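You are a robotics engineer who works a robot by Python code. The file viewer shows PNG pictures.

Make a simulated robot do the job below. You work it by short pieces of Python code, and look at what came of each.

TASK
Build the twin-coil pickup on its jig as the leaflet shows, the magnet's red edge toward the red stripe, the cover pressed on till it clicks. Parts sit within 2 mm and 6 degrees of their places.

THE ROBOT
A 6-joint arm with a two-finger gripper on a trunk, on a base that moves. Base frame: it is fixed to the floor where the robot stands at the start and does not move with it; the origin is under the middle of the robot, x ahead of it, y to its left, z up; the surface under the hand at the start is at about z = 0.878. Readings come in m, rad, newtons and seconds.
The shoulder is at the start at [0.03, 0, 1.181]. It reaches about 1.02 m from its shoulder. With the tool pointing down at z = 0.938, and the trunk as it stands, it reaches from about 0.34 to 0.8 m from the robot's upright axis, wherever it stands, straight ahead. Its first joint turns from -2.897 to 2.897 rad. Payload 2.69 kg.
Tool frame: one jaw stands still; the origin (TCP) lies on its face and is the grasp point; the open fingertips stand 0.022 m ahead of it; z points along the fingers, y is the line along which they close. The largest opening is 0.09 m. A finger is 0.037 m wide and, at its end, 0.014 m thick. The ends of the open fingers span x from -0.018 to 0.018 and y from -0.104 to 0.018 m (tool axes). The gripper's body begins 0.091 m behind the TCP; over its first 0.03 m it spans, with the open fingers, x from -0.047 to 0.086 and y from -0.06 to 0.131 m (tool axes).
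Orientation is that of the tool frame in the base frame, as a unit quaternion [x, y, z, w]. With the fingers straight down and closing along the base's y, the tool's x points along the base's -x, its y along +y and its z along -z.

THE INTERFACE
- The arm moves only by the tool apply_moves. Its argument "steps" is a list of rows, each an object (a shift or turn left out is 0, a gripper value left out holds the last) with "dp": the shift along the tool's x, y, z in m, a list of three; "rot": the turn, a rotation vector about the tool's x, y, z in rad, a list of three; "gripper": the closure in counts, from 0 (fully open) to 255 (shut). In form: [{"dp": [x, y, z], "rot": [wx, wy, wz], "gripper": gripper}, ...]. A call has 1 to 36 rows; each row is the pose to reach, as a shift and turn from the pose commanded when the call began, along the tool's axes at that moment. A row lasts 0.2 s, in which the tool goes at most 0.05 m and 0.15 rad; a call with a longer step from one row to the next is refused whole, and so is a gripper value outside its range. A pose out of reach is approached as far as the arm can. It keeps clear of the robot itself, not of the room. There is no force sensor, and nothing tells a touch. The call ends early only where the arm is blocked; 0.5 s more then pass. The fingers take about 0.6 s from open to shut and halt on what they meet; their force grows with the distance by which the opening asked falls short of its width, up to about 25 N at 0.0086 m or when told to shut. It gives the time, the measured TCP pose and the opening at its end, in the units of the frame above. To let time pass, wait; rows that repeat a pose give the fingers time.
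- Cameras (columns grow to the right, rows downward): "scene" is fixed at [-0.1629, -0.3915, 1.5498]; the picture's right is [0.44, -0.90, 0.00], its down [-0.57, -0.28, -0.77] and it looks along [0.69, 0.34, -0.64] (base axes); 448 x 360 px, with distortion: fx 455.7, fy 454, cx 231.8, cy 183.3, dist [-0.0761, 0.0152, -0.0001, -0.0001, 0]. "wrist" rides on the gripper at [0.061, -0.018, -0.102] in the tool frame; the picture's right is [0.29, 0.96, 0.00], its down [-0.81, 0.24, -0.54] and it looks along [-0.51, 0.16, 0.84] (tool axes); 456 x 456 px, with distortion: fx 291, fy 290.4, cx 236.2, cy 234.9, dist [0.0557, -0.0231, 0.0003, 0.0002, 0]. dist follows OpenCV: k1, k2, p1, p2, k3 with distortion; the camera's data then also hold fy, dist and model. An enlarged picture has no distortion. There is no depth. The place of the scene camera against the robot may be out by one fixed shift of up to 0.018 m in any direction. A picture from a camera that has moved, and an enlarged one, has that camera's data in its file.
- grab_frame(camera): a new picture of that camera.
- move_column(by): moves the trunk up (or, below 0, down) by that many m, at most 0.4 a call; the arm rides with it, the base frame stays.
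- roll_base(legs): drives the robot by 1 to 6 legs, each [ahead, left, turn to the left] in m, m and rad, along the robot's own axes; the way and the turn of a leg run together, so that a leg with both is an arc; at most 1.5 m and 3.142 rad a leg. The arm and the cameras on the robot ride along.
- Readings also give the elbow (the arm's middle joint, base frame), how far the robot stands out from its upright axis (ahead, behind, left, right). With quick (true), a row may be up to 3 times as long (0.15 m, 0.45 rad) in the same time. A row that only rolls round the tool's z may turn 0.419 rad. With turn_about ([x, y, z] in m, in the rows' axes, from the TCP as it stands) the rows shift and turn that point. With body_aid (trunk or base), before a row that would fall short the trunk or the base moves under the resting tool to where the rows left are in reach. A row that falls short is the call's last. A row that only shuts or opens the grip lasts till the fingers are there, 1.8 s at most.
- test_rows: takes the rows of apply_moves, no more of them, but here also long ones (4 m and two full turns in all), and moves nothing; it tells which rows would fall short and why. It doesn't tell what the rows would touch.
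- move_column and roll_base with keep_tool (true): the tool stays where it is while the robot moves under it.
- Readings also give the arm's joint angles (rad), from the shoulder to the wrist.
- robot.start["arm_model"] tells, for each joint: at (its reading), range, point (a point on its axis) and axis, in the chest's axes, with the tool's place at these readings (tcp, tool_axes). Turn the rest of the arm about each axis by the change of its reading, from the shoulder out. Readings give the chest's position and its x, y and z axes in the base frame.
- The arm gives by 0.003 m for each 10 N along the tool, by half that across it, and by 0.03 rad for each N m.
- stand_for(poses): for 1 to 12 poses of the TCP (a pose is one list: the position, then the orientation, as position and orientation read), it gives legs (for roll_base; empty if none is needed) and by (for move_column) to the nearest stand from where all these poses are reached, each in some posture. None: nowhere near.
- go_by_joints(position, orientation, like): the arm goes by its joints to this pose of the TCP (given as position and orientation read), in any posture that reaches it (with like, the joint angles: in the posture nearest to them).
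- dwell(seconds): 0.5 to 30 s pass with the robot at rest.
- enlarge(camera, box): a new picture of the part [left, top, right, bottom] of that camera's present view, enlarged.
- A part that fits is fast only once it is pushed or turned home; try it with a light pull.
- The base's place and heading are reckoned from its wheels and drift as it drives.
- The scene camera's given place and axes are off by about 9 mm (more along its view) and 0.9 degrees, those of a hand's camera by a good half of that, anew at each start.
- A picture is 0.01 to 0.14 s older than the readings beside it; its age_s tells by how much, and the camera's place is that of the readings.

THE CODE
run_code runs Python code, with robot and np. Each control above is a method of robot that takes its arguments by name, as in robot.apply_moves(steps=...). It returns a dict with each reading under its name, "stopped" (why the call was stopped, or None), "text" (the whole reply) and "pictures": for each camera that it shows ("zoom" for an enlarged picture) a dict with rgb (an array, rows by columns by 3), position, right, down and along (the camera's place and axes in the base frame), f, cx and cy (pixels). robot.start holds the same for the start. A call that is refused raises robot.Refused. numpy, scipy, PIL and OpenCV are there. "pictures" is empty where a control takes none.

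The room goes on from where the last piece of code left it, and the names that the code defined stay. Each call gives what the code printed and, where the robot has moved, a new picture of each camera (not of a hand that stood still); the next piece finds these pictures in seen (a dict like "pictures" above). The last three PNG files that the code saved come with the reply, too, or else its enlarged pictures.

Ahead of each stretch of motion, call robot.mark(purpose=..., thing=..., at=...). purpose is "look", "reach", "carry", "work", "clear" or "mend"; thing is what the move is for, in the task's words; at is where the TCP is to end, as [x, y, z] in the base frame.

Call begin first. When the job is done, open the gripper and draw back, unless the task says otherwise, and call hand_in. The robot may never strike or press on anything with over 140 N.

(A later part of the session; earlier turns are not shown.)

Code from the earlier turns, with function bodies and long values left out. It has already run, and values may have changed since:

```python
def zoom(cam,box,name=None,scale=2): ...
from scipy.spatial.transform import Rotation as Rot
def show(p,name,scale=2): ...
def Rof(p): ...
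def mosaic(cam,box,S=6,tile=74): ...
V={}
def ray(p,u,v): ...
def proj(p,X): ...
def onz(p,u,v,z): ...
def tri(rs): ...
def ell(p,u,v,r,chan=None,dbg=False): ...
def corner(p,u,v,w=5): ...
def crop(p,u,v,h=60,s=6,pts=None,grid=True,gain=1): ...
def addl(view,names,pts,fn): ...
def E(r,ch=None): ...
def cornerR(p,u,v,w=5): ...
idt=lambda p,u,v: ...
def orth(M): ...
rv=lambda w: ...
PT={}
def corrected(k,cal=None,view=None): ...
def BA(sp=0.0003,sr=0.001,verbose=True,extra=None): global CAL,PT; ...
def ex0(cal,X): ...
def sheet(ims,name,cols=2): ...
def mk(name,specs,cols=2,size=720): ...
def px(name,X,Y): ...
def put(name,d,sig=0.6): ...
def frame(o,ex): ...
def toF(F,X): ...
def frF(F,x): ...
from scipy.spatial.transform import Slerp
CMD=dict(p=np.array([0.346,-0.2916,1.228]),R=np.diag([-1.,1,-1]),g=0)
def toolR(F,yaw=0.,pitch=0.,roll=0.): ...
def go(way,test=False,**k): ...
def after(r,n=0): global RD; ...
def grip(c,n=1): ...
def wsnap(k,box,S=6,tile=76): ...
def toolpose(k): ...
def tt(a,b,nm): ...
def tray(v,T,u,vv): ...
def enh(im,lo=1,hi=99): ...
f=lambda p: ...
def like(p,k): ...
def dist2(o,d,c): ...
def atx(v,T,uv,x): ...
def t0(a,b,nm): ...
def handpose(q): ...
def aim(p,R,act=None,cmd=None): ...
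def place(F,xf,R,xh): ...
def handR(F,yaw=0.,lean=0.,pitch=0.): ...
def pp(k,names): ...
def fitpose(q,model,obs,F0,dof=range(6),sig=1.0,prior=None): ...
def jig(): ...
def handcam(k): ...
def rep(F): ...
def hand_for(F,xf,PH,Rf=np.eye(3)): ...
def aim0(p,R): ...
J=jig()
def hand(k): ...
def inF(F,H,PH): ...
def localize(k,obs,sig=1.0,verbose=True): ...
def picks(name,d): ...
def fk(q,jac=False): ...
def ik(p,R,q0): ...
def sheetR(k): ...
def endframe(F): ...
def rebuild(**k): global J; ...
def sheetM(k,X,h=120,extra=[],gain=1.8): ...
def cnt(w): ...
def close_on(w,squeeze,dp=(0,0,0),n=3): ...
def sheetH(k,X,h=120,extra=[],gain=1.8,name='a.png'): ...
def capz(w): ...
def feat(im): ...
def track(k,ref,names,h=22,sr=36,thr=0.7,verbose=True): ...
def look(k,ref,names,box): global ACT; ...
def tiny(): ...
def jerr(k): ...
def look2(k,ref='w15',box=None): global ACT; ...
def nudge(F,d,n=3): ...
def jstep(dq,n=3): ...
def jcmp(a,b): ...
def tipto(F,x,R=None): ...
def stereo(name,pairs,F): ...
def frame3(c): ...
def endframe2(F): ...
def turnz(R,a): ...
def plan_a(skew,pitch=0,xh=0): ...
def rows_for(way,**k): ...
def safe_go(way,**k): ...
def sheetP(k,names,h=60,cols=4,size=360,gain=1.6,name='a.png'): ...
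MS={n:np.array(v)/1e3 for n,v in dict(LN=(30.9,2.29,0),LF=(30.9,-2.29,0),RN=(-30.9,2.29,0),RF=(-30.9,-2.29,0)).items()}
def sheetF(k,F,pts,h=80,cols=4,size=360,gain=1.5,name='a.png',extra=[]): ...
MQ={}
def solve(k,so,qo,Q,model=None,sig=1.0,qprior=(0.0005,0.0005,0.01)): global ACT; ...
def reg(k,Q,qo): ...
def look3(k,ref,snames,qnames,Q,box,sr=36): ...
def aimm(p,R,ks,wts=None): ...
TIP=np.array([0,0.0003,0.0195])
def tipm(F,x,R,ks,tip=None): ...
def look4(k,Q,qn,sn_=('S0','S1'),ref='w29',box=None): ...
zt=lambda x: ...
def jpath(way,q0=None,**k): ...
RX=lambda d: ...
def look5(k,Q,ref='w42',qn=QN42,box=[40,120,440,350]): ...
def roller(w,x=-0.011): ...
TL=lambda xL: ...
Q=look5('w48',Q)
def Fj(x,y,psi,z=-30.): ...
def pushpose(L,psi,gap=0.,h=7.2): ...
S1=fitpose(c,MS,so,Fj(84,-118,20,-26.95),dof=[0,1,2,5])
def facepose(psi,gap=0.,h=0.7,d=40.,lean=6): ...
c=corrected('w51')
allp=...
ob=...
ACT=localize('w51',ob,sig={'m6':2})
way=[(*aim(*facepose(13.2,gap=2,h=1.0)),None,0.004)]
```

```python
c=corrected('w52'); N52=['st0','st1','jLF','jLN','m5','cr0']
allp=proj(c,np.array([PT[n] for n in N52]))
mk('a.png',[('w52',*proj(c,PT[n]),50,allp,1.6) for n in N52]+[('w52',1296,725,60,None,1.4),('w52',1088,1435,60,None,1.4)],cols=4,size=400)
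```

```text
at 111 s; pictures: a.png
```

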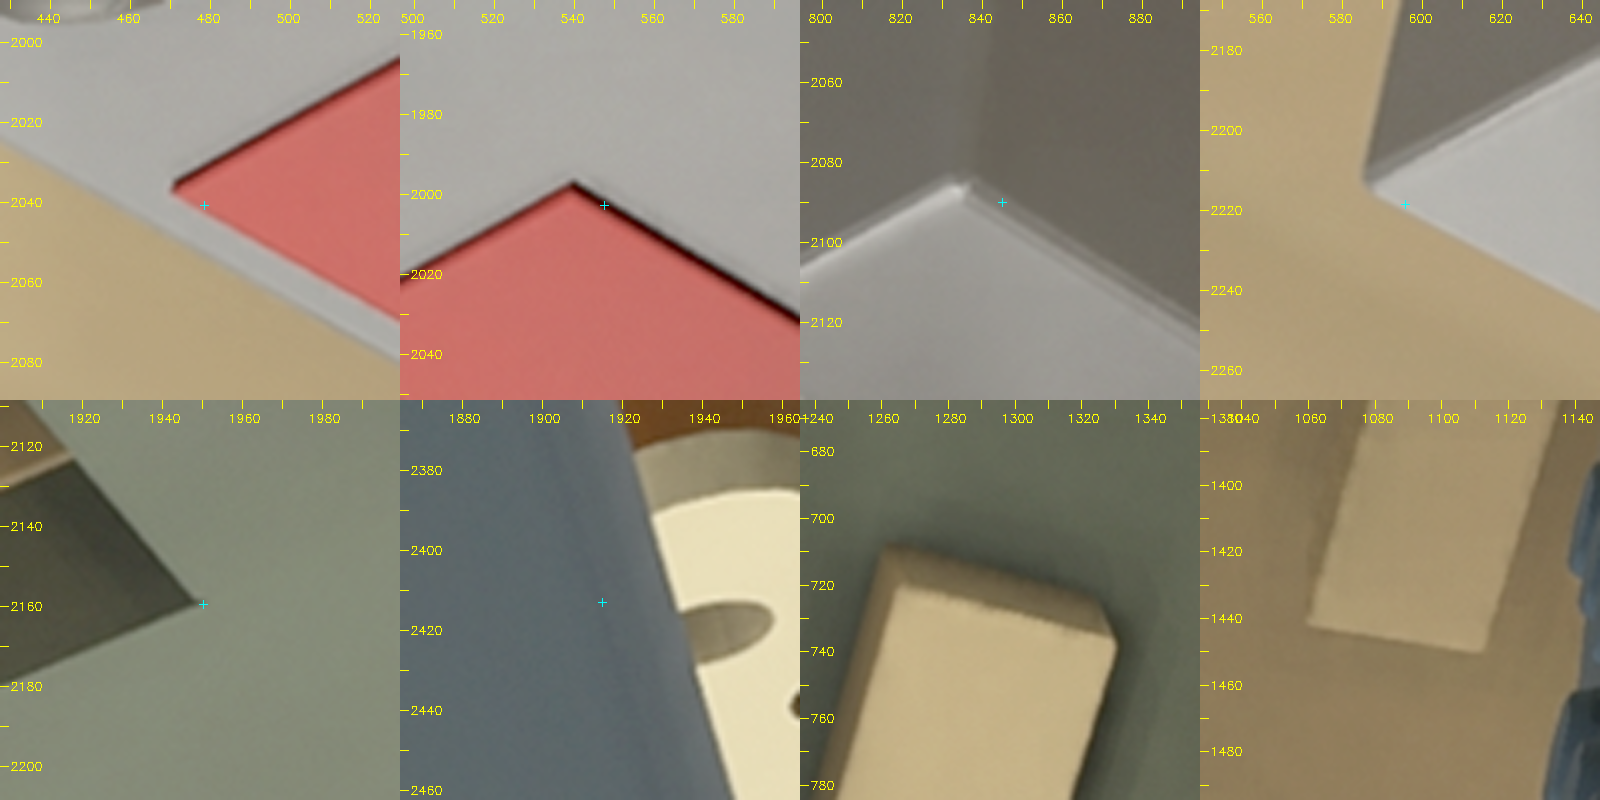

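```python
ob=picks('a.png',dict(st0=(171,190),st1=(573,186),jLF=(962,190),jLN=(1366,186),m5=(196,603)))
ACT=localize('w52',ob,sig={'m5':2}); c=corrected('w52')
so=picks('a.png',dict(LN=(897,584),LF=(1118,640),RN=(1307,625),RF=(1483,654)))
S2=fitpose(c,MS,so,Fj(96.4,-89.3,-50,-26.95),dof=[0,1,2,5])
for n in ('LF','LN','RF','RN'): print(n,np.round(toF(J,frF(S2,MS[n]))*1e3,2))
print('yaw',np.degrees(Rot.from_matrix(J[1].T@S2[1]).as_rotvec()))
print('tip',[np.round(toF(J,frF(ACT,np.array([x,0.0003,0.0195])))*1e3,2) for x in (-0.016,0.016)])
Rg=handR(endframe(S2),lean=11)
for xo in (0,-0.005,-0.008):
  pg=place(S2,np.array([32.4,0,-2.4])/1e3,Rg,TIP+[xo,0,0])
  print(xo,'finger',[np.round(toF(J,pg+Rg@np.array([x,y,0.0195]))*1e3,1) for x in (-0.018,0.018) for y in (0.0003,0.016)])
  print('roller',[np.round(toF(J,pg+Rg@roller(w,x))*1e3,1) for x in (-0.012,0.012) for w in (0.068,0.062)])
tiny()
```

```text
loc [-0.23 -1.   -0.11  1.55  1.34  0.01] res {'st0': 0.4, 'st1': 0.7, 'jLF': 0.9, 'jLN': 0.7, 'm5': 1.0}
w52 hand-cmd mm [-1.46  1.66 -1.14] mrad [ 3.2  2.9 -0.2]
fit rms px 0.37 delta [-1.05  1.27  0.37  6.52]
LF [ 114.97 -112.71  -26.58]
LN [ 118.46 -109.74  -26.58]
RF [ 74.94 -65.62 -26.58]
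RN [ 78.43 -62.66 -26.58]
yaw [  0.       0.     -49.6265]
tip [array([ 80.14, -72.67, -29.72]), array([100.78, -97.13, -29.85])]
0 finger [array([ 104., -124.,  -29.]), array([ 114. , -135.8,  -26. ]), array([ 131.4, -100.7,  -29. ]), array([ 141.4, -112.4,  -26. ])]
roller [array([ 58.8, -61.7, -27.2]), array([ 62.9, -66.4, -27.7]), array([ 77.1, -46.1, -27.2]), array([ 81.1, -50.8, -27.7])]
-0.005 finger [array([ 107.8, -120.8,  -29. ]), array([ 117.8, -132.5,  -26. ]), array([135.2, -97.5, -29. ]), array([ 145.2, -109.2,  -26. ])]
roller [array([ 62.6, -58.4, -27.2]), array([ 66.7, -63.2, -27.7]), array([ 80.9, -42.9, -27.2]), array([ 84.9, -47.6, -27.7])]
-0.008 finger [array([ 110.1, -118.8,  -29. ]), array([ 120.1, -130.6,  -26. ]), array([137.5, -95.5, -29. ]), array([ 147.5, -107.3,  -26. ])]
roller [array([ 64.9, -56.5, -27.2]), array([ 68.9, -61.2, -27.7]), array([ 83.2, -40.9, -27.2]), array([ 87.2, -45.7, -27.7])]
at 111 s; pictures: z.png
```

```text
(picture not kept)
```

```python
print('jig corner',toF(J,onz(corrected('w49'),1610,1026,frF(J,np.array([0,0,-0.030]))[2]))*1e3)
Rg=handR(endframe(S2),lean=11)
pg=place(S2,np.array([32.6,0,5.5])/1e3,Rg,TIP)
pc,Rc=aimm(pg,Rg,['w51','w52','w49'],[1,1,0.5])
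up=CMD['p']+S2[1]@np.array([0,-3,12])/1e3
Rm=Slerp([0,1],Rot.from_matrix([CMD['R'],Rc]))(0.65).as_matrix()
mid=0.35*up+0.65*pc; mid[2]=up[2]+0.006
way=[(up,None,None,0.008),(mid,Rm,cnt(0.0665)),(pc,Rc,None,0.01)]
jpath(way)
robot.mark(purpose='reach',thing='second spacer',at=[float(x) for x in pc])
safe_go(way)
wsnap('w53',[20,40,440,440])
show(V['w53'],'a.png',0.5)
```

```text
jig corner [ 68.7617 -39.096  -30.    ]
15 min [ 0.16  0.76  1.73 -0.18  0.44  0.9 ] max [0.2  0.8  1.77 0.21 0.58 2.85] end [0.2  0.8  1.73 0.21 0.44 0.9 ] largest step [0.01 0.01 0.01 0.05 0.03 0.19]
rows 15 t 113.9 stopped None pos [0.6269, -0.1022, 0.9177] pos-cmd mm [-1.3  0.5 -0.9] rot mrad [-1.1  1.8  1.4] width 0.0652
at 114 s; pictures: scene, wrist, a.png
```

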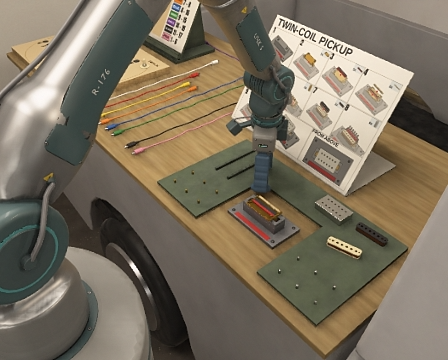

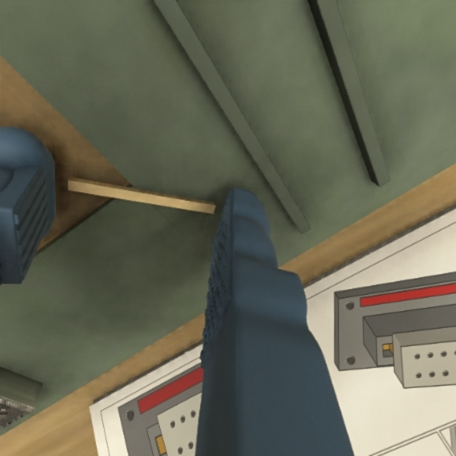

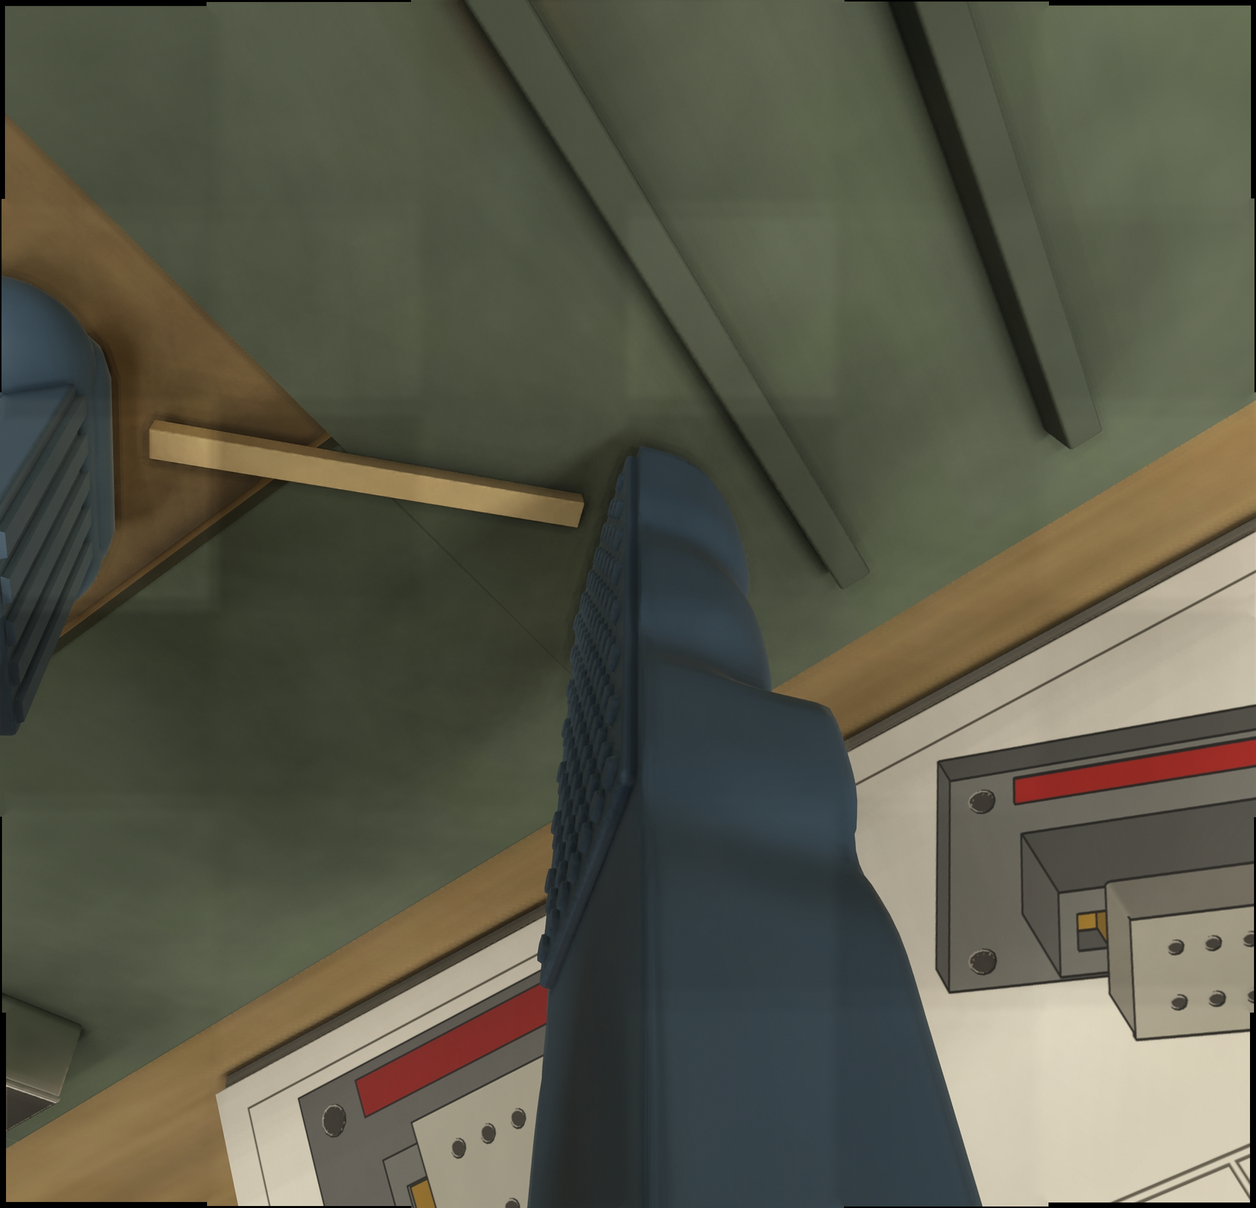

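```python
c=corrected('w53'); P={n:proj(c,frF(S2,MS[n])) for n in MS}; A_=np.array(list(P.values()))
mk('a.png',[('w53',*P['RN'],80,A_,1.5),('w53',*P['LN'],80,A_,1.5)],cols=2,size=640)
```

```text
at 114 s; pictures: a.png
```

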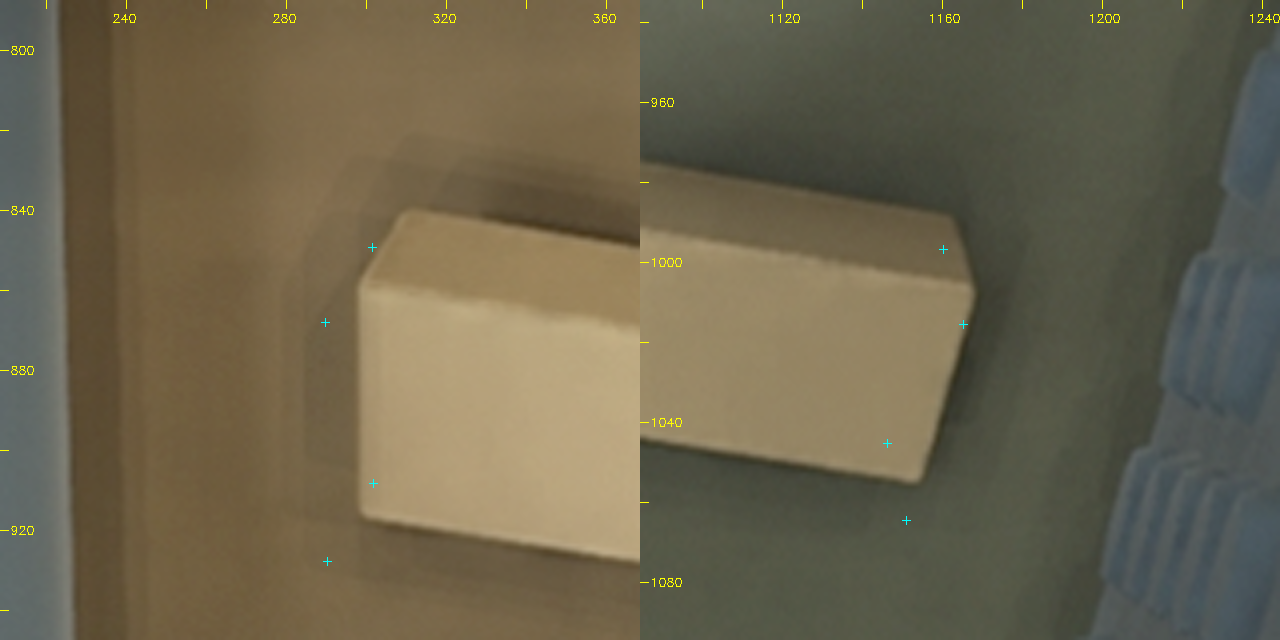

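```python
so=picks('a.png',dict(RN=(359,286),RF=(359,517),RNb=(406,209),LN=(975,286),LF=(920,484),LNb=(952,215)))
S2=(frF(J,np.r_[toF(J,S2[0])[:2],-0.02695]),S2[1])
for n in so: PT['c3'+n]=frF(S2,MS[n])
ACT=localize('w53',{'c3'+n:v for n,v in so.items()})
print('tip',toF(S2,frF(ACT,TIP))*1e3,'roller',toF(S2,frF(ACT,roller(0.0652,0)))*1e3,Rot.from_matrix(Rg.T@ACT[1]).as_rotvec(degrees=True))
Rg=handR(endframe(S2),lean=11.5)
pg=place(S2,np.array([32.3,0,-2.5])/1e3,Rg,TIP)
print('roller at goal',[toF(S2,pg+Rg@roller(w,0))*1e3 for w in (0.0652,0.061)])
pc,Rc=aimm(pg,Rg,['w53','w52'],[2,1]); tiny()
```

```text
loc [-0.17 -0.41  0.57 -0.07  0.14  0.07] res {'c3RN': 0.9, 'c3RF': 1.0, 'c3RNb': 0.2, 'c3LN': 0.4, 'c3LF': 0.6, 'c3LNb': 0.6}
w53 hand-cmd mm [-0.58  0.77 -1.66] mrad [ 1.2  1.7 -3.2]
tip [33.1155 -1.1321  5.4489] roller [-40.7344  -1.0035   6.8769] [-0.0764 -0.097   0.0812]
roller at goal [array([-41.5586,  -0.    ,  -1.618 ]), array([-37.2245,  -0.    ,  -1.8542])]
at 114 s; pictures: z.png
```

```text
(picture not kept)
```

```python
Rg=handR(endframe(S2),lean=11.0)
pg=place(S2,np.array([32.3,0,-2.5])/1e3,Rg,TIP)
pc,Rc=aimm(pg,Rg,['w53','w52'],[2,1])
robot.mark(purpose='reach',thing='second spacer',at=[float(x) for x in pc])
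go([(pc,Rc,None,0.003)])
wsnap('w54',[30,140,270,260])
ob=track('w54','w53',['c3RN','c3RF','c3LN','c3LF'],h=16)
ACT=localize('w54',ob)
print('tip',toF(S2,frF(ACT,TIP))*1e3,'roller',toF(S2,frF(ACT,roller(0.0652,0)))*1e3,Rot.from_matrix(Rg.T@ACT[1]).as_rotvec(degrees=True))
show(V['w54'],'a.png',1)
```

```text
rows 4 t 115.0 stopped None pos [0.6265, -0.1009, 0.9092] pos-cmd mm [-0.9  1.3 -1.3] rot mrad [-2.6  1.7 -3.4] width 0.0652
ncc {'c3RN': 0.98, 'c3RF': 0.98, 'c3LN': 0.94, 'c3LF': 0.9}
loc [ 0.25 -0.55  0.46  0.04 -0.3  -0.52] res {'c3RN': 0.2, 'c3RF': 0.0, 'c3LN': 0.3, 'c3LF': 0.2}
w54 hand-cmd mm [-0.68  1.51 -1.22] mrad [-0.   0.4 -7.8]
tip [32.6327  0.3101 -2.232 ] roller [-41.2159   0.7281  -0.7895] [-0.0649 -0.1897  0.2908]
at 115 s; pictures: scene, wrist, a.png
```

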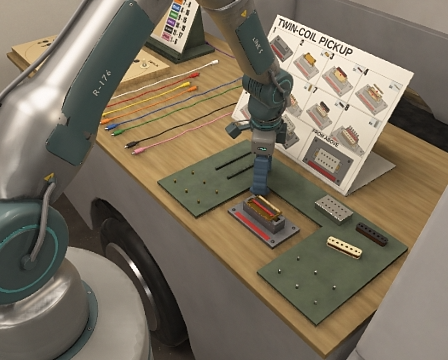

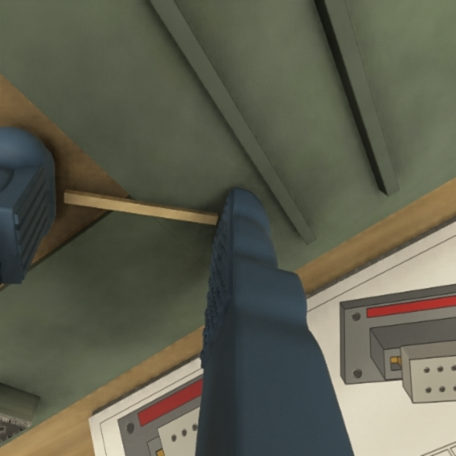

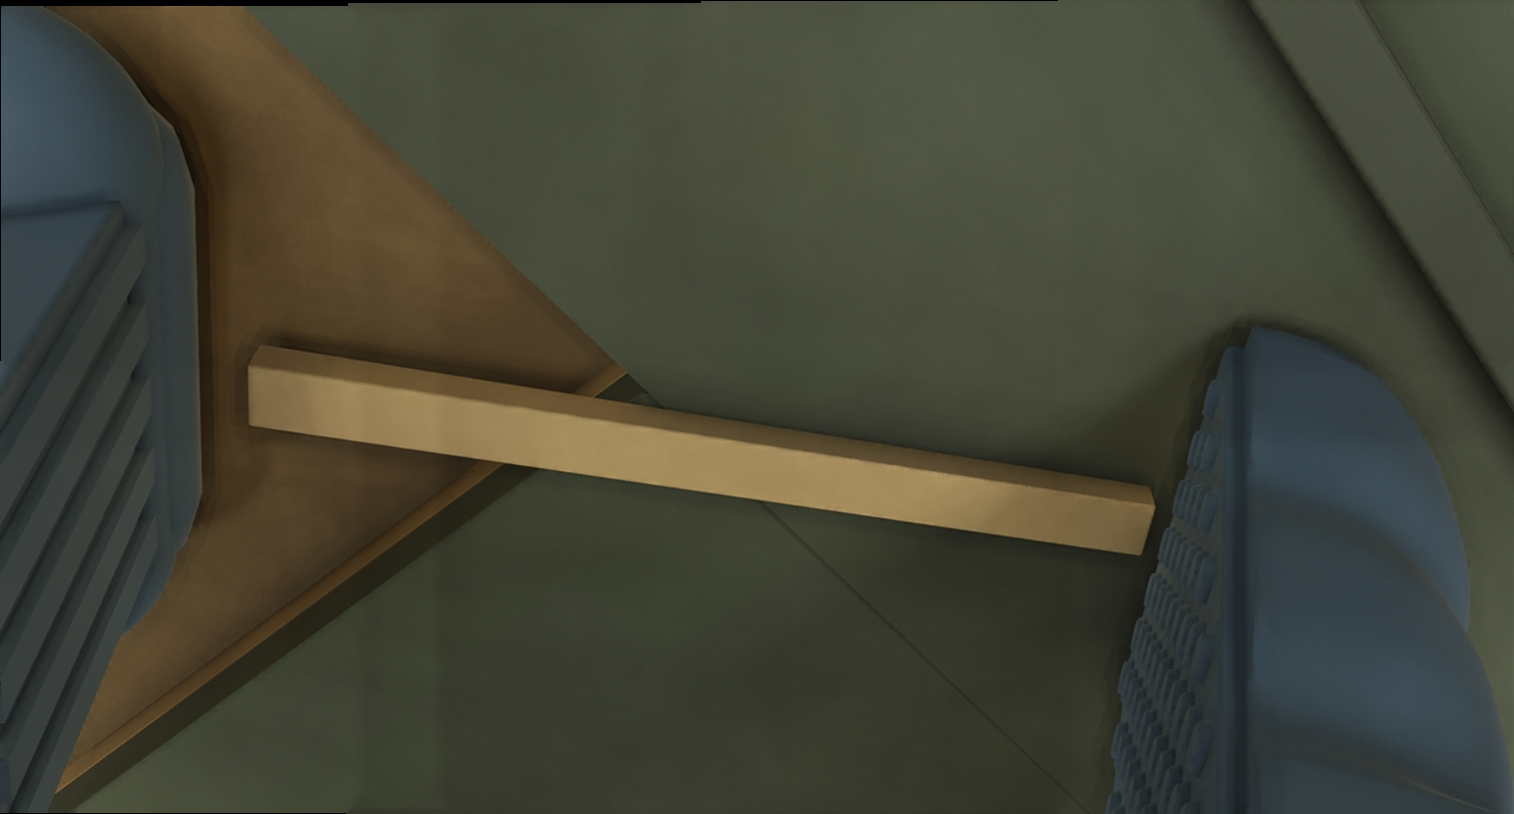

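```python
grip(cnt(0.057))
wsnap('w55',[30,140,270,260])
show(V['w55'],'a.png',1)
```

```text
rows 1 t 115.8 stopped None pos [0.6267, -0.1007, 0.9095] pos-cmd mm [-0.7  1.5 -1. ] rot mrad [-1.3  3.4 -4.9] width 0.0603
at 116 s; pictures: scene, wrist, a.png
```

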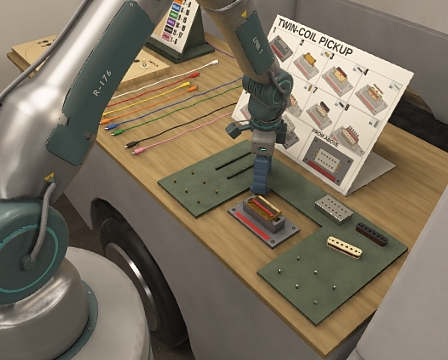

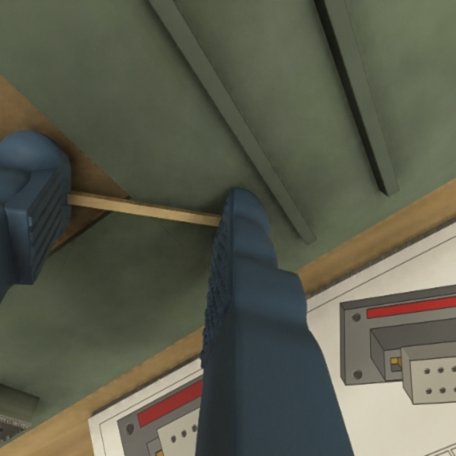

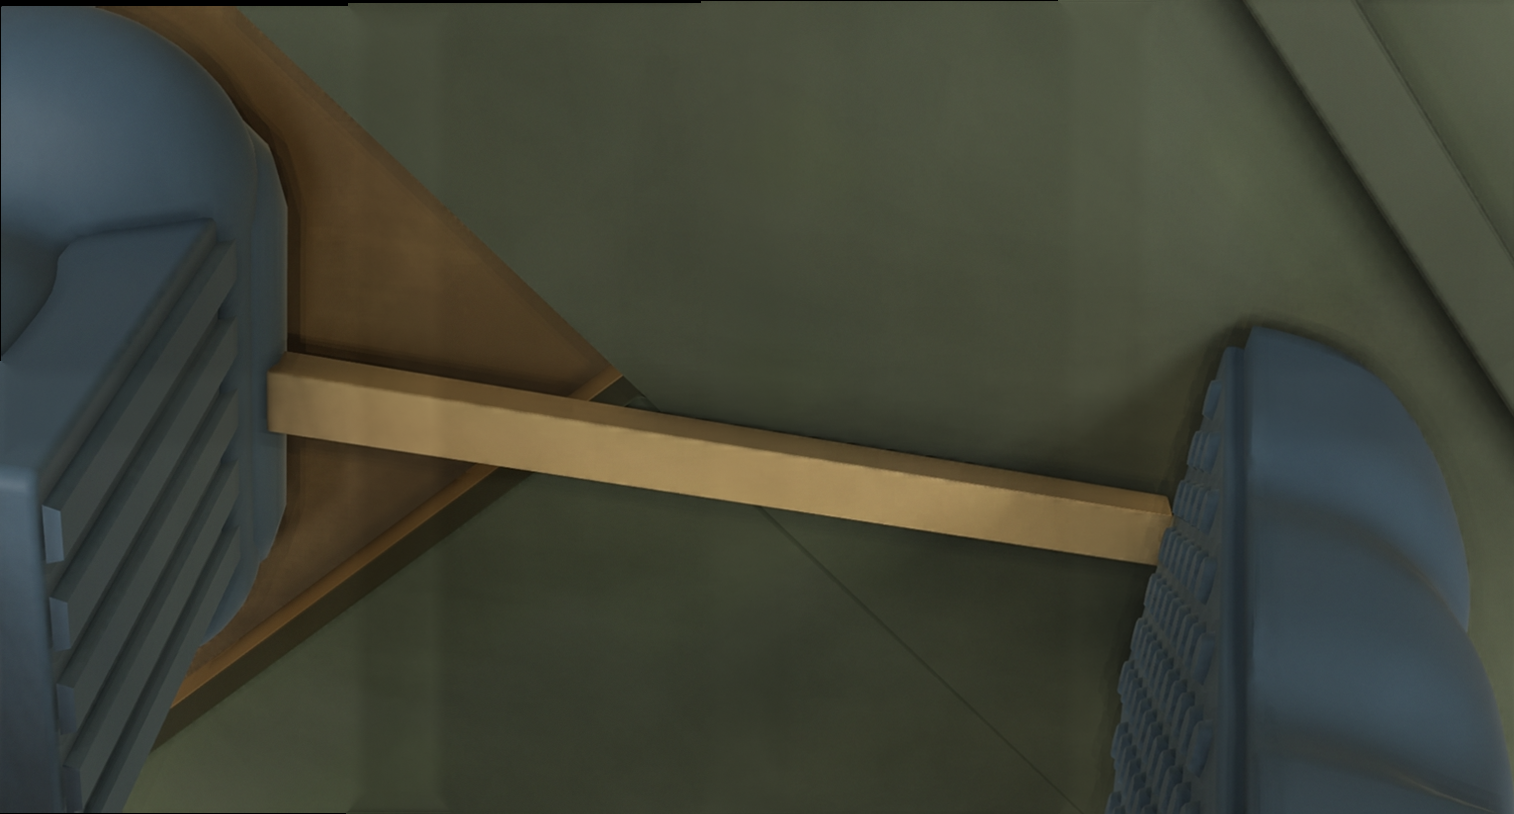

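```python
ob=dict(RN=(268.5,373),RF=(269,431),RNb=(285,351),LN=(1172,516),LNb=(1167,496),LF=(1157,565))
PH0=(ACT[1].T@(S2[0]+S2[1][:,0]*0.0013-ACT[0]),ACT[1].T@S2[1])
PH=fitpose(handcam('w55'),MS,ob,PH0,prior=[0.001,0.001,0.0005,0.005,0.01,0.01])
print(PH[0]*1e3,[np.round(frF(PH,MS[n])*1e3,2) for n in ('LN','LNb','RN')])
p3,R3=aimm(*hand_for(Q,np.array([-21.6,14.65,18])/1e3,PH,rv([0,0.03,0])),['w54','w46','w45'])
Rm=Slerp([0,1],Rot.from_matrix([CMD['R'],R3]))(0.6).as_matrix()
p2=frF(J,np.array([40,-25,29])/1e3)-Rm@PH[0]
way=[(CMD['p']+[0,0,0.012],None,None,0.008),(CMD['p']+J[1]@np.array([-8,8,38])/1e3,None,None,0.02),(p2,Rm,None,0.025),(p3,R3,None,0.02)]
jpath(way)
robot.mark(purpose='carry',thing='second spacer',at=[float(x) for x in p3])
safe_go(way)
wsnap('w56',[20,60,440,400])
show(V['w56'],'a.png',0.55)
```

```text
fit rms px 1.10 delta [ 0.01 -0.18  0.45  0.55 -8.56 -2.12]
[ -0.6676 -29.9226  10.861 ] [array([ 1.73,  0.45, 16.52]), array([ 1.74, -0.11, 19.52]), array([  1.51, -60.3 ,   5.18])]
13 min [ 0.2   0.57  1.73  0.2   0.44 -0.28] max [0.41 0.81 2.09 0.33 0.5  0.91] end [ 0.41  0.57  2.09  0.33  0.5  -0.28] largest step [0.03 0.04 0.06 0.03 0.02 0.18]
rows 13 t 118.9 stopped None pos [0.4705, -0.1479, 0.9521] pos-cmd mm [ 1.3  3.2 -1.4] rot mrad [-2.1 -0.7 -2.1] width 0.0602
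at 119 s; pictures: scene, wrist, a.png
```

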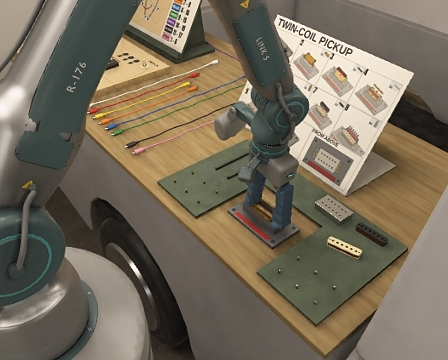

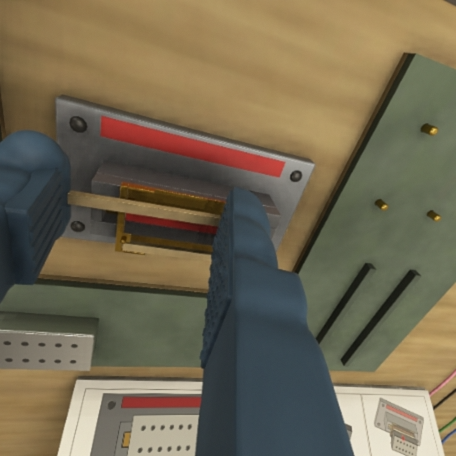

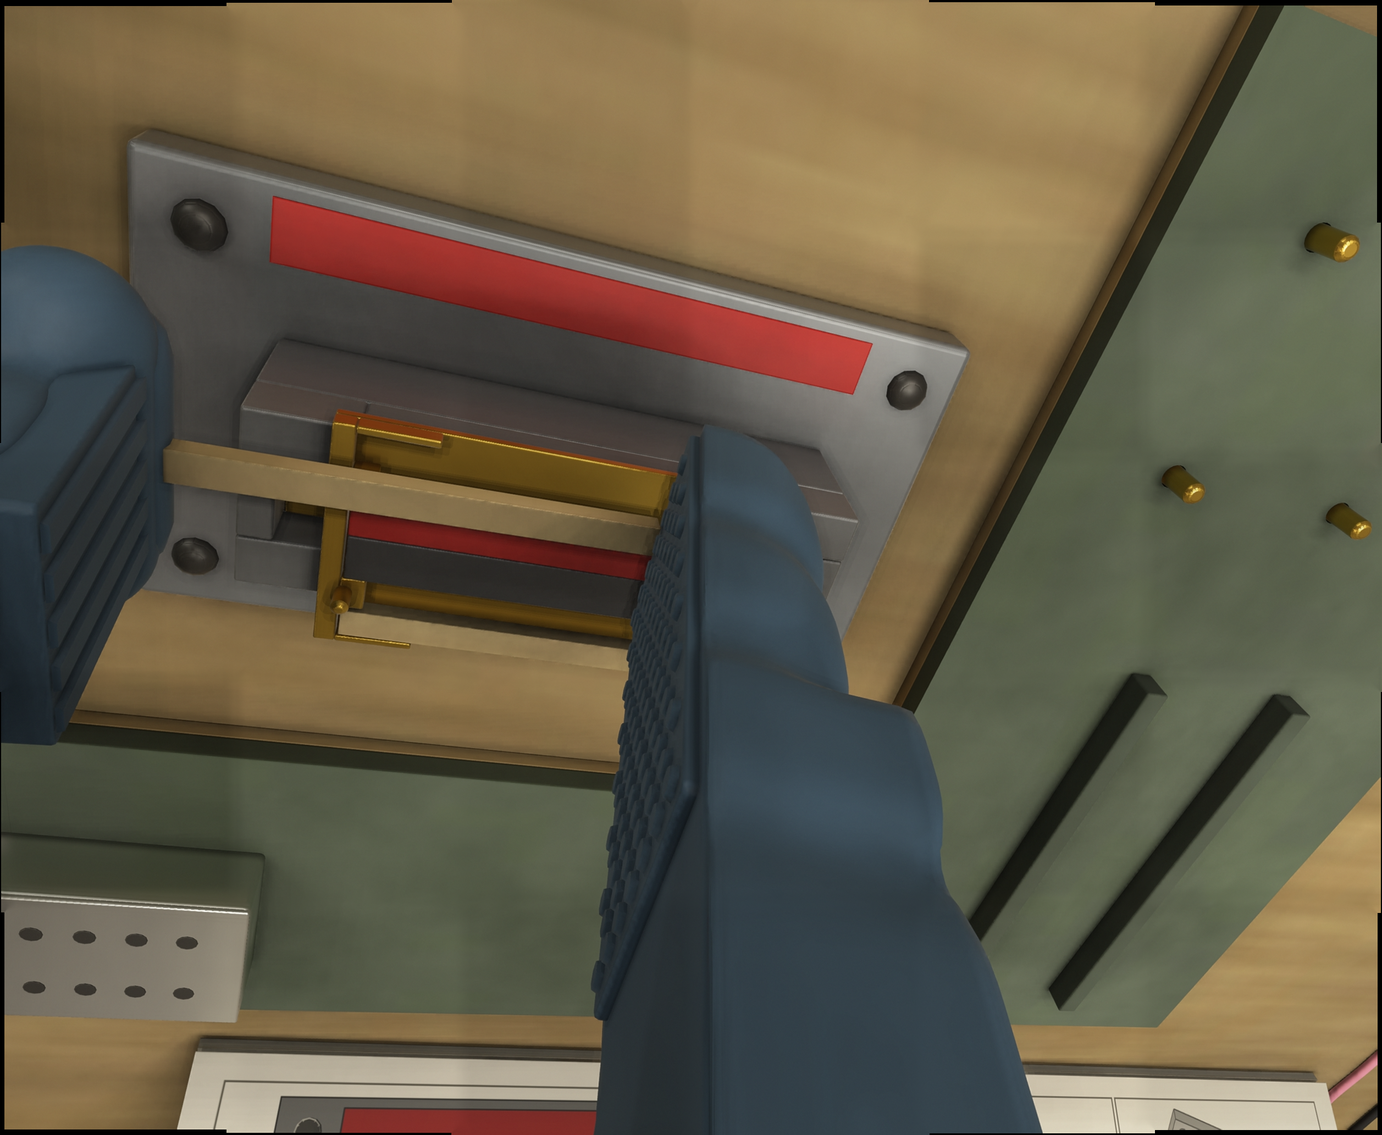

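```python
c=corrected('w56'); SN=['st0','st1','st2','st3','B2','B5','cv0','cv6']; QN=['qRN','qRF','hRF','soRN','soRF','uiRF']
allp=proj(c,np.array([PT[n] for n in SN]+[frF(Q,MQ[n]) for n in MQ]))
hp=proj(handcam('w56'),frF(PH,np.array(list(MS.values()))))
mk('a.png',[('w56',*proj(c,PT[n]),45,allp,1.6) for n in SN]+[('w56',*proj(c,frF(Q,MQ[n])),45,allp,2.2) for n in QN]+[('w56',*hp[2],70,hp,1.6),('w56',*hp[0],70,hp,1.6)],cols=4,size=400)
```

```text
at 119 s; pictures: a.png
```

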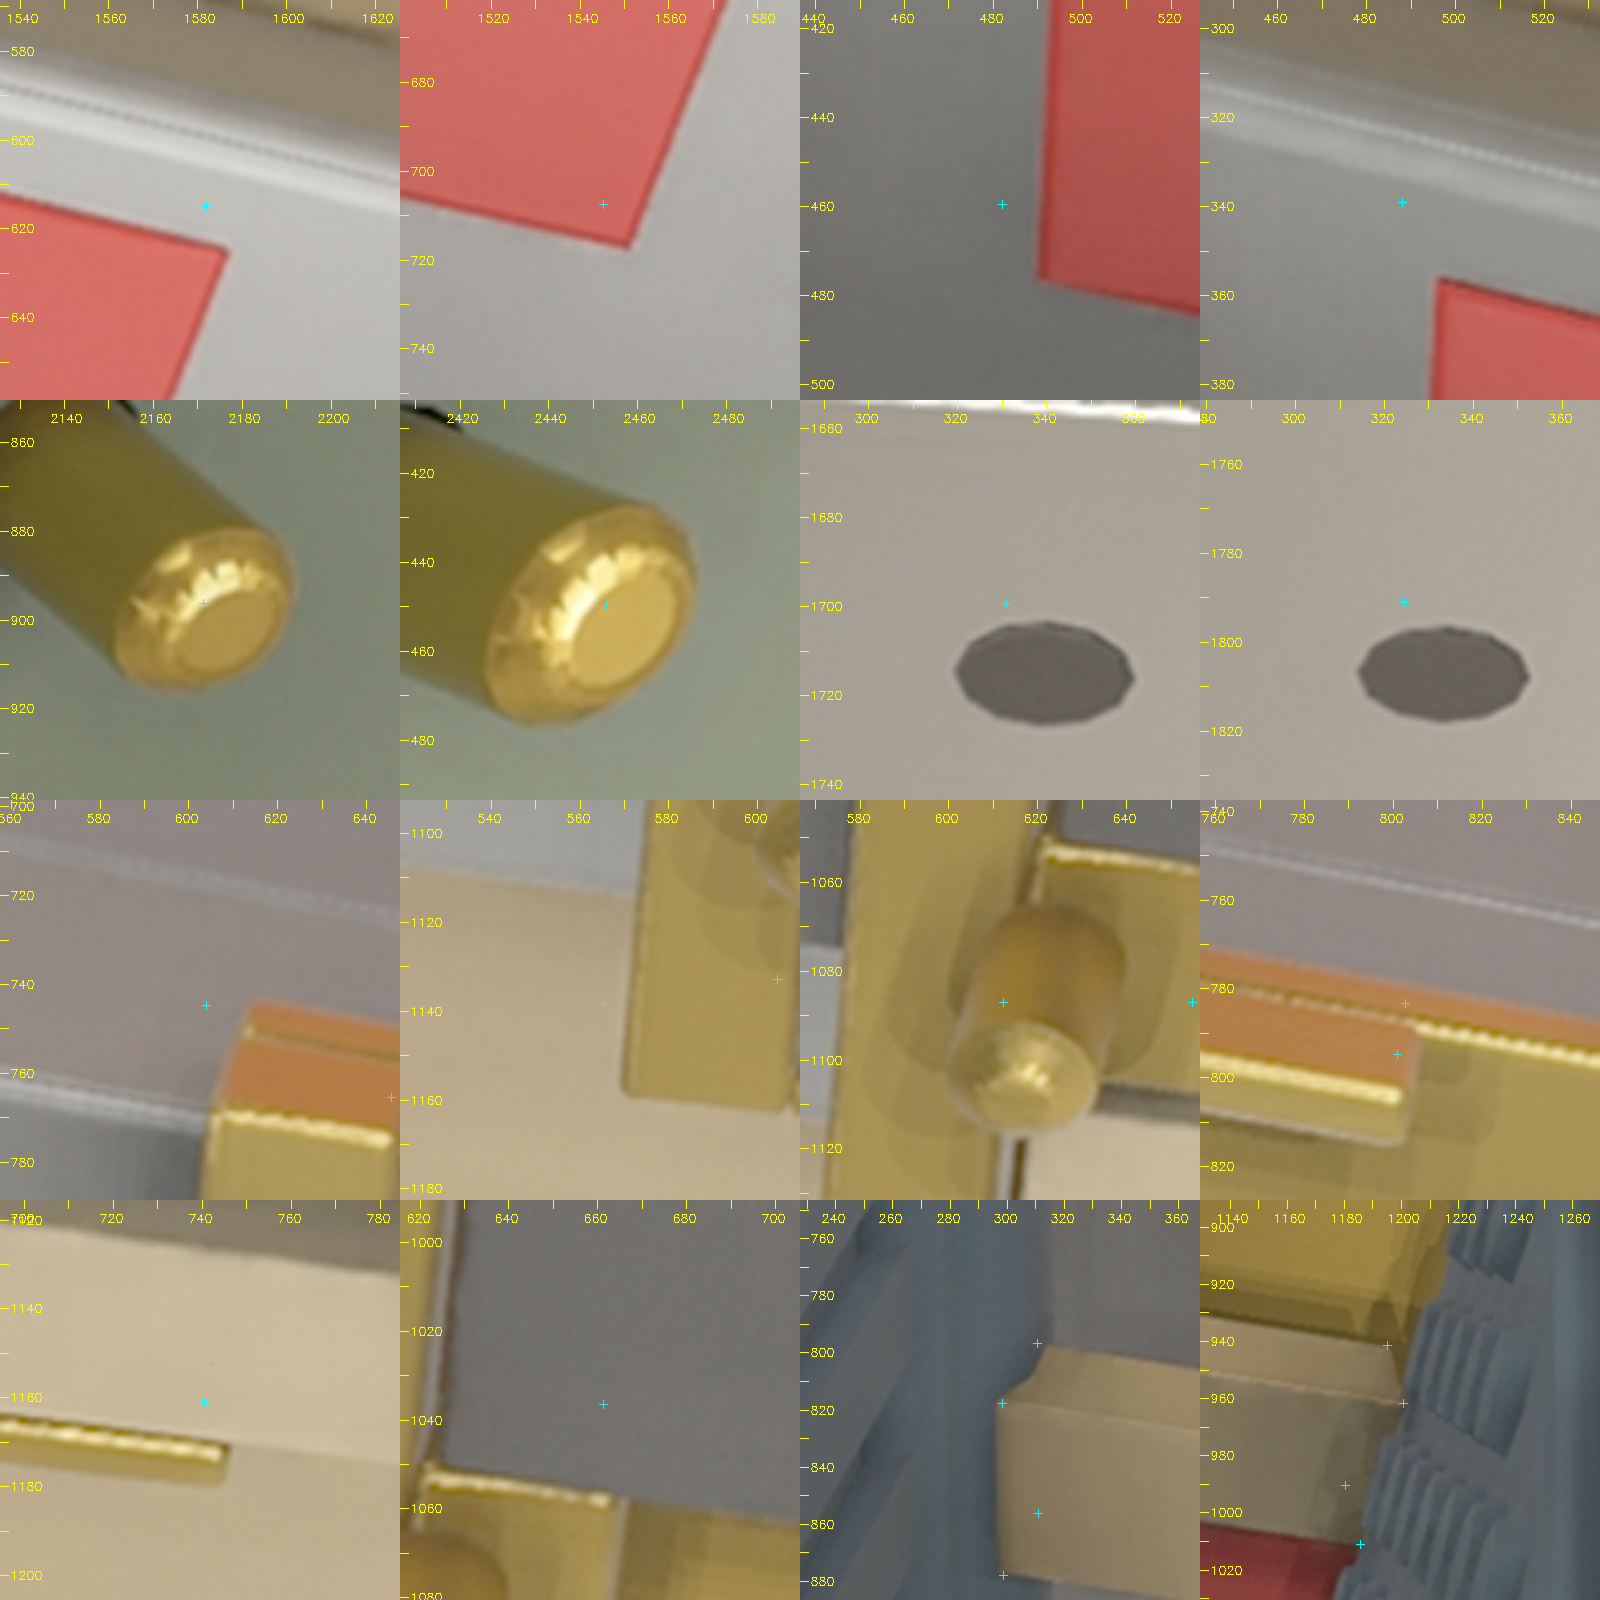

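```python
so=picks('a.png',dict(st0=(229,252),st1=(629,248),st2=(1039,279),st3=(1438,280),B2=(230,627),B5=(622,623),cv0=(1044,673),cv6=(1443,674)))
qo=picks('a.png',dict(qRN=(214,1104),qRF=(621,1095),hRF=(1024,1092),soRN=(1408,1090),soRF=(224,1484),uiRF=(620,1499)))
Q=solve('w56',so,qo,Q,qprior=(0.001,0.001,0.02))
print(toF(J,Q[0])*1e3,Rot.from_matrix(J[1].T@Q[1]).as_rotvec(degrees=True))
reg('w56',Q,MQ)
inF(Q,ACT,PH)
for tl in (0.0,0.03,0.05):
  for z in (7.0,7.8):
    H=hand_for(Q,np.array([-21.6,14.65,z])/1e3,PH,rv([0,tl,0]))
    Sx=(frF(H,PH[0]),H[1]@PH[1])
    print(tl,z,'bottom L,R z',[round(toF(Q,frF(Sx,MS[n]))[2]*1e3,2) for n in ('LNb','RNb')],'tip',np.round(toF(Q,frF(H,TIP))*1e3,1),'roller',np.round(toF(Q,frF(H,roller(0.06,0)))*1e3,1))
tiny()
```

```text
solve [-0.9  -0.67 -0.66  3.88  2.96 -3.51 -0.5  -0.44  4.62] {'st0': 0.8, 'st1': 0.4, 'st2': 0.7, 'st3': 0.7, 'B2': 0.4, 'B5': 1.9, 'cv0': 0.5, 'cv6': 0.6, 'qRN': 0.5, 'qRF': 0.6, 'hRF': 0.7, 'soRN': 0.7, 'soRF': 0.3, 'uiRF': 1.4}
w56 hand-cmd mm [-0.63  2.39 -2.31] mrad [ 4.9  4.2 -5.6]
[-0.2751  0.1461  0.1   ] [0.     0.     0.0633]
part at mm [-20.43  14.96  16.34] deg [ 0.25  1.57 -0.23]
0.0 7.0 bottom L,R z [np.float64(3.95), np.float64(3.95)] tip [ 9.7 15.2  4.1] roller [-58.8  15.4   5.8]
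0.0 7.8 bottom L,R z [np.float64(4.75), np.float64(4.75)] tip [ 9.7 15.2  4.9] roller [-58.8  15.4   6.6]
0.03 7.0 bottom L,R z [np.float64(3.02), np.float64(4.88)] tip [ 9.6 15.2  3.1] roller [-58.8  15.4   6.9]
0.03 7.8 bottom L,R z [np.float64(3.82), np.float64(5.68)] tip [ 9.6 15.2  3.9] roller [-58.8  15.4   7.7]
0.05 7.0 bottom L,R z [np.float64(2.41), np.float64(5.5)] tip [ 9.5 15.2  2.5] roller [-58.8  15.4   7.6]
0.05 7.8 bottom L,R z [np.float64(3.21), np.float64(6.3)] tip [ 9.5 15.2  3.3] roller [-58.8  15.4   8.4]
at 119 s; pictures: z.png
```

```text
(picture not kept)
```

```python
SN56=['st0','st1','st2','st3','B2','B5','cv0','cv6']; QN56=['qRN','qRF','hRF','soRN','soRF','uiRF']
def look6(k,Q,ref='w56',sn=SN56,qn=QN56,box=[20,60,440,400]): return look4(k,Q,qn,sn_=sn,ref=ref,box=box)
def spc(Q):
    Sx=(frF(ACT,PH[0]),ACT[1]@PH[1])
    print({n:np.round(toF(Q,frF(Sx,MS[n]))*1e3,2).tolist() for n in ('LNb','LFb','RNb','RFb')},'tip',[np.round(toF(Q,frF(ACT,TIP+[x,0,0]))*1e3,1) for x in (-0.016,0.016)])
pc,Rc=aim(*hand_for(Q,np.array([-21.4,14.65,7.5])/1e3,PH,rv([0,0.0,0])))
pc2,_=aimm(*hand_for(Q,np.array([-21.4,14.65,7.5])/1e3,PH,rv([0,0.0,0])),['w56','w54'],[2,1]); print((pc2-pc)*1e3)
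robot.mark(purpose='carry',thing='second spacer',at=[float(x) for x in pc2])
go([(pc2,Rc,None,0.003)])
Q=look6('w57',Q); inF(Q,ACT,PH); spc(Q)
mk('a.png',[('w57',680,900,200,None,1.6),('w57',1100,950,200,None,1.6)],cols=2,size=700)
```

```text
[ 0.0178  0.2923 -0.362 ]
rows 4 t 120.0 stopped None pos [0.4674, -0.1519, 0.945] pos-cmd mm [-1.4  0.2 -0.1] rot mrad [-0.  -1.7 -0.9] width 0.0606
solve [-1.14  0.15 -0.34 -2.16 -0.1   0.79 -0.12  0.08  0.64] {'st0': 0.1, 'st1': 0.3, 'st2': 0.1, 'st3': 0.1, 'B2': 0.5, 'cv0': 0.3, 'cv6': 0.2, 'qRN': 0.5, 'qRF': 0.7, 'hRF': 0.8, 'soRN': 0.3, 'soRF': 0.4, 'uiRF': 0.2}
w57 hand-cmd mm [-0.58  2.03 -1.31] mrad [ 1.1  1.6 -4.2]
part at mm [-21.35  14.39   8.2 ] deg [-0.24  0.14  0.04]
{'LNb': [9.54, 16.69, 5.07], 'LFb': [9.55, 12.11, 5.08], 'RNb': [-52.26, 16.65, 5.22], 'RFb': [-52.25, 12.07, 5.24]} tip [array([ 9.9, -1. ,  5.3]), array([10. , 31. ,  5.1])]
at 120 s; pictures: scene, wrist, a.png
```

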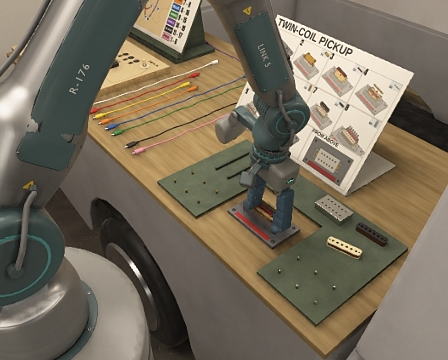

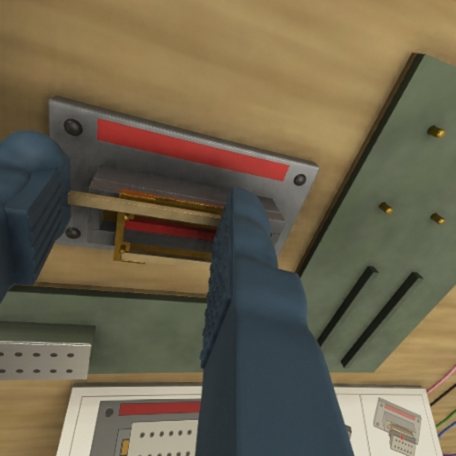

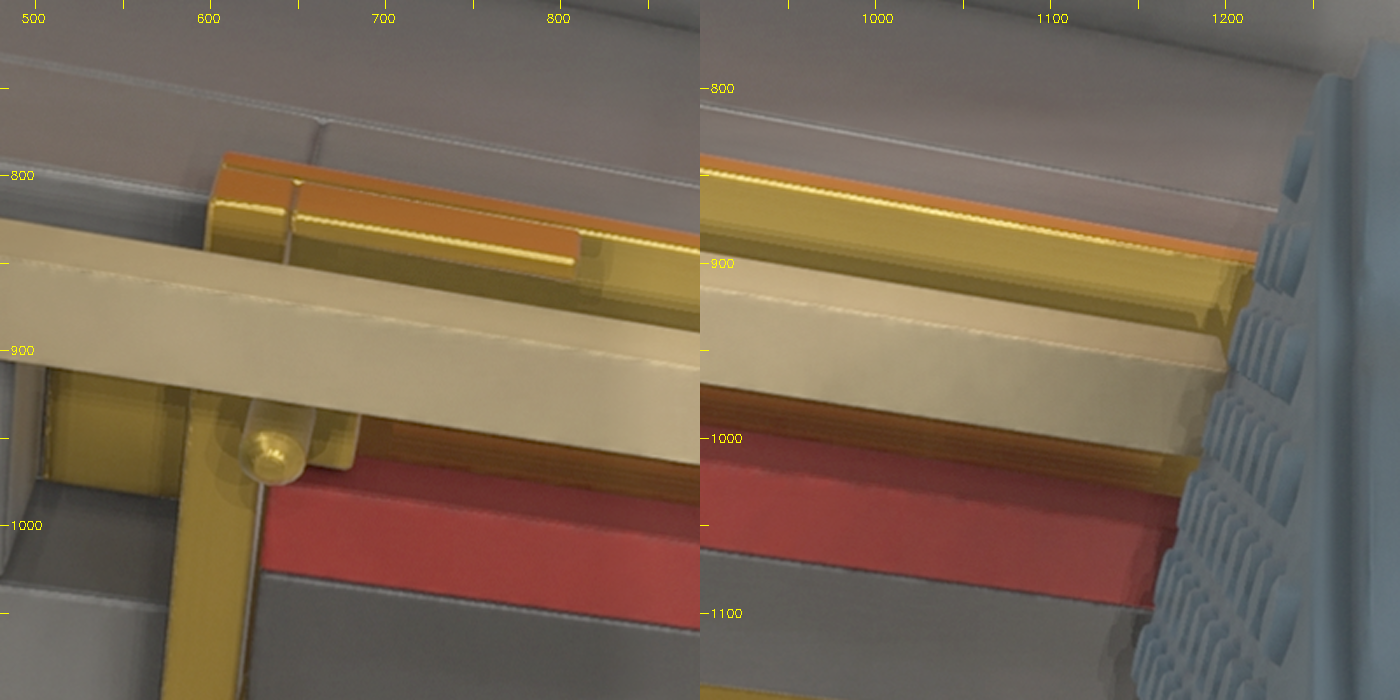

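```python
nudge(Q,[0,0.25,-0.9],n=2)
Q=look6('w58',Q); inF(Q,ACT,PH); spc(Q)
mk('a.png',[('w58',680,900,200,None,1.6),('w58',1100,950,200,None,1.6)],cols=2,size=700)
```

```text
rows 2 t 120.6 stopped None pos [0.4678, -0.1496, 0.9427] pos-cmd mm [-0.8  2.4 -1.5] rot mrad [ 2.4  0.  -2.6] width 0.0606
solve [ 0.87 -0.49  2.19  0.8  -0.91 -0.38  0.13 -0.11 -1.46] {'st0': 0.3, 'st1': 0.2, 'st2': 0.3, 'st3': 0.1, 'B2': 0.7, 'cv0': 0.1, 'cv6': 0.2, 'qRN': 0.4, 'qRF': 0.7, 'hRF': 0.9, 'soRN': 0.9, 'soRF': 0.1, 'uiRF': 0.5}
w58 hand-cmd mm [-0.43  2.15 -0.8 ] mrad [ 1.4  0.7 -5.1]
part at mm [-21.32  14.64   7.8 ] deg [-0.28  0.11  0.07]
{'LNb': [9.57, 16.96, 4.68], 'LFb': [9.58, 12.38, 4.7], 'RNb': [-52.23, 16.88, 4.8], 'RFb': [-52.22, 12.3, 4.82]} tip [array([ 9.9, -0.8,  4.9]), array([10. , 31.2,  4.7])]
at 121 s; pictures: scene, wrist, a.png
```

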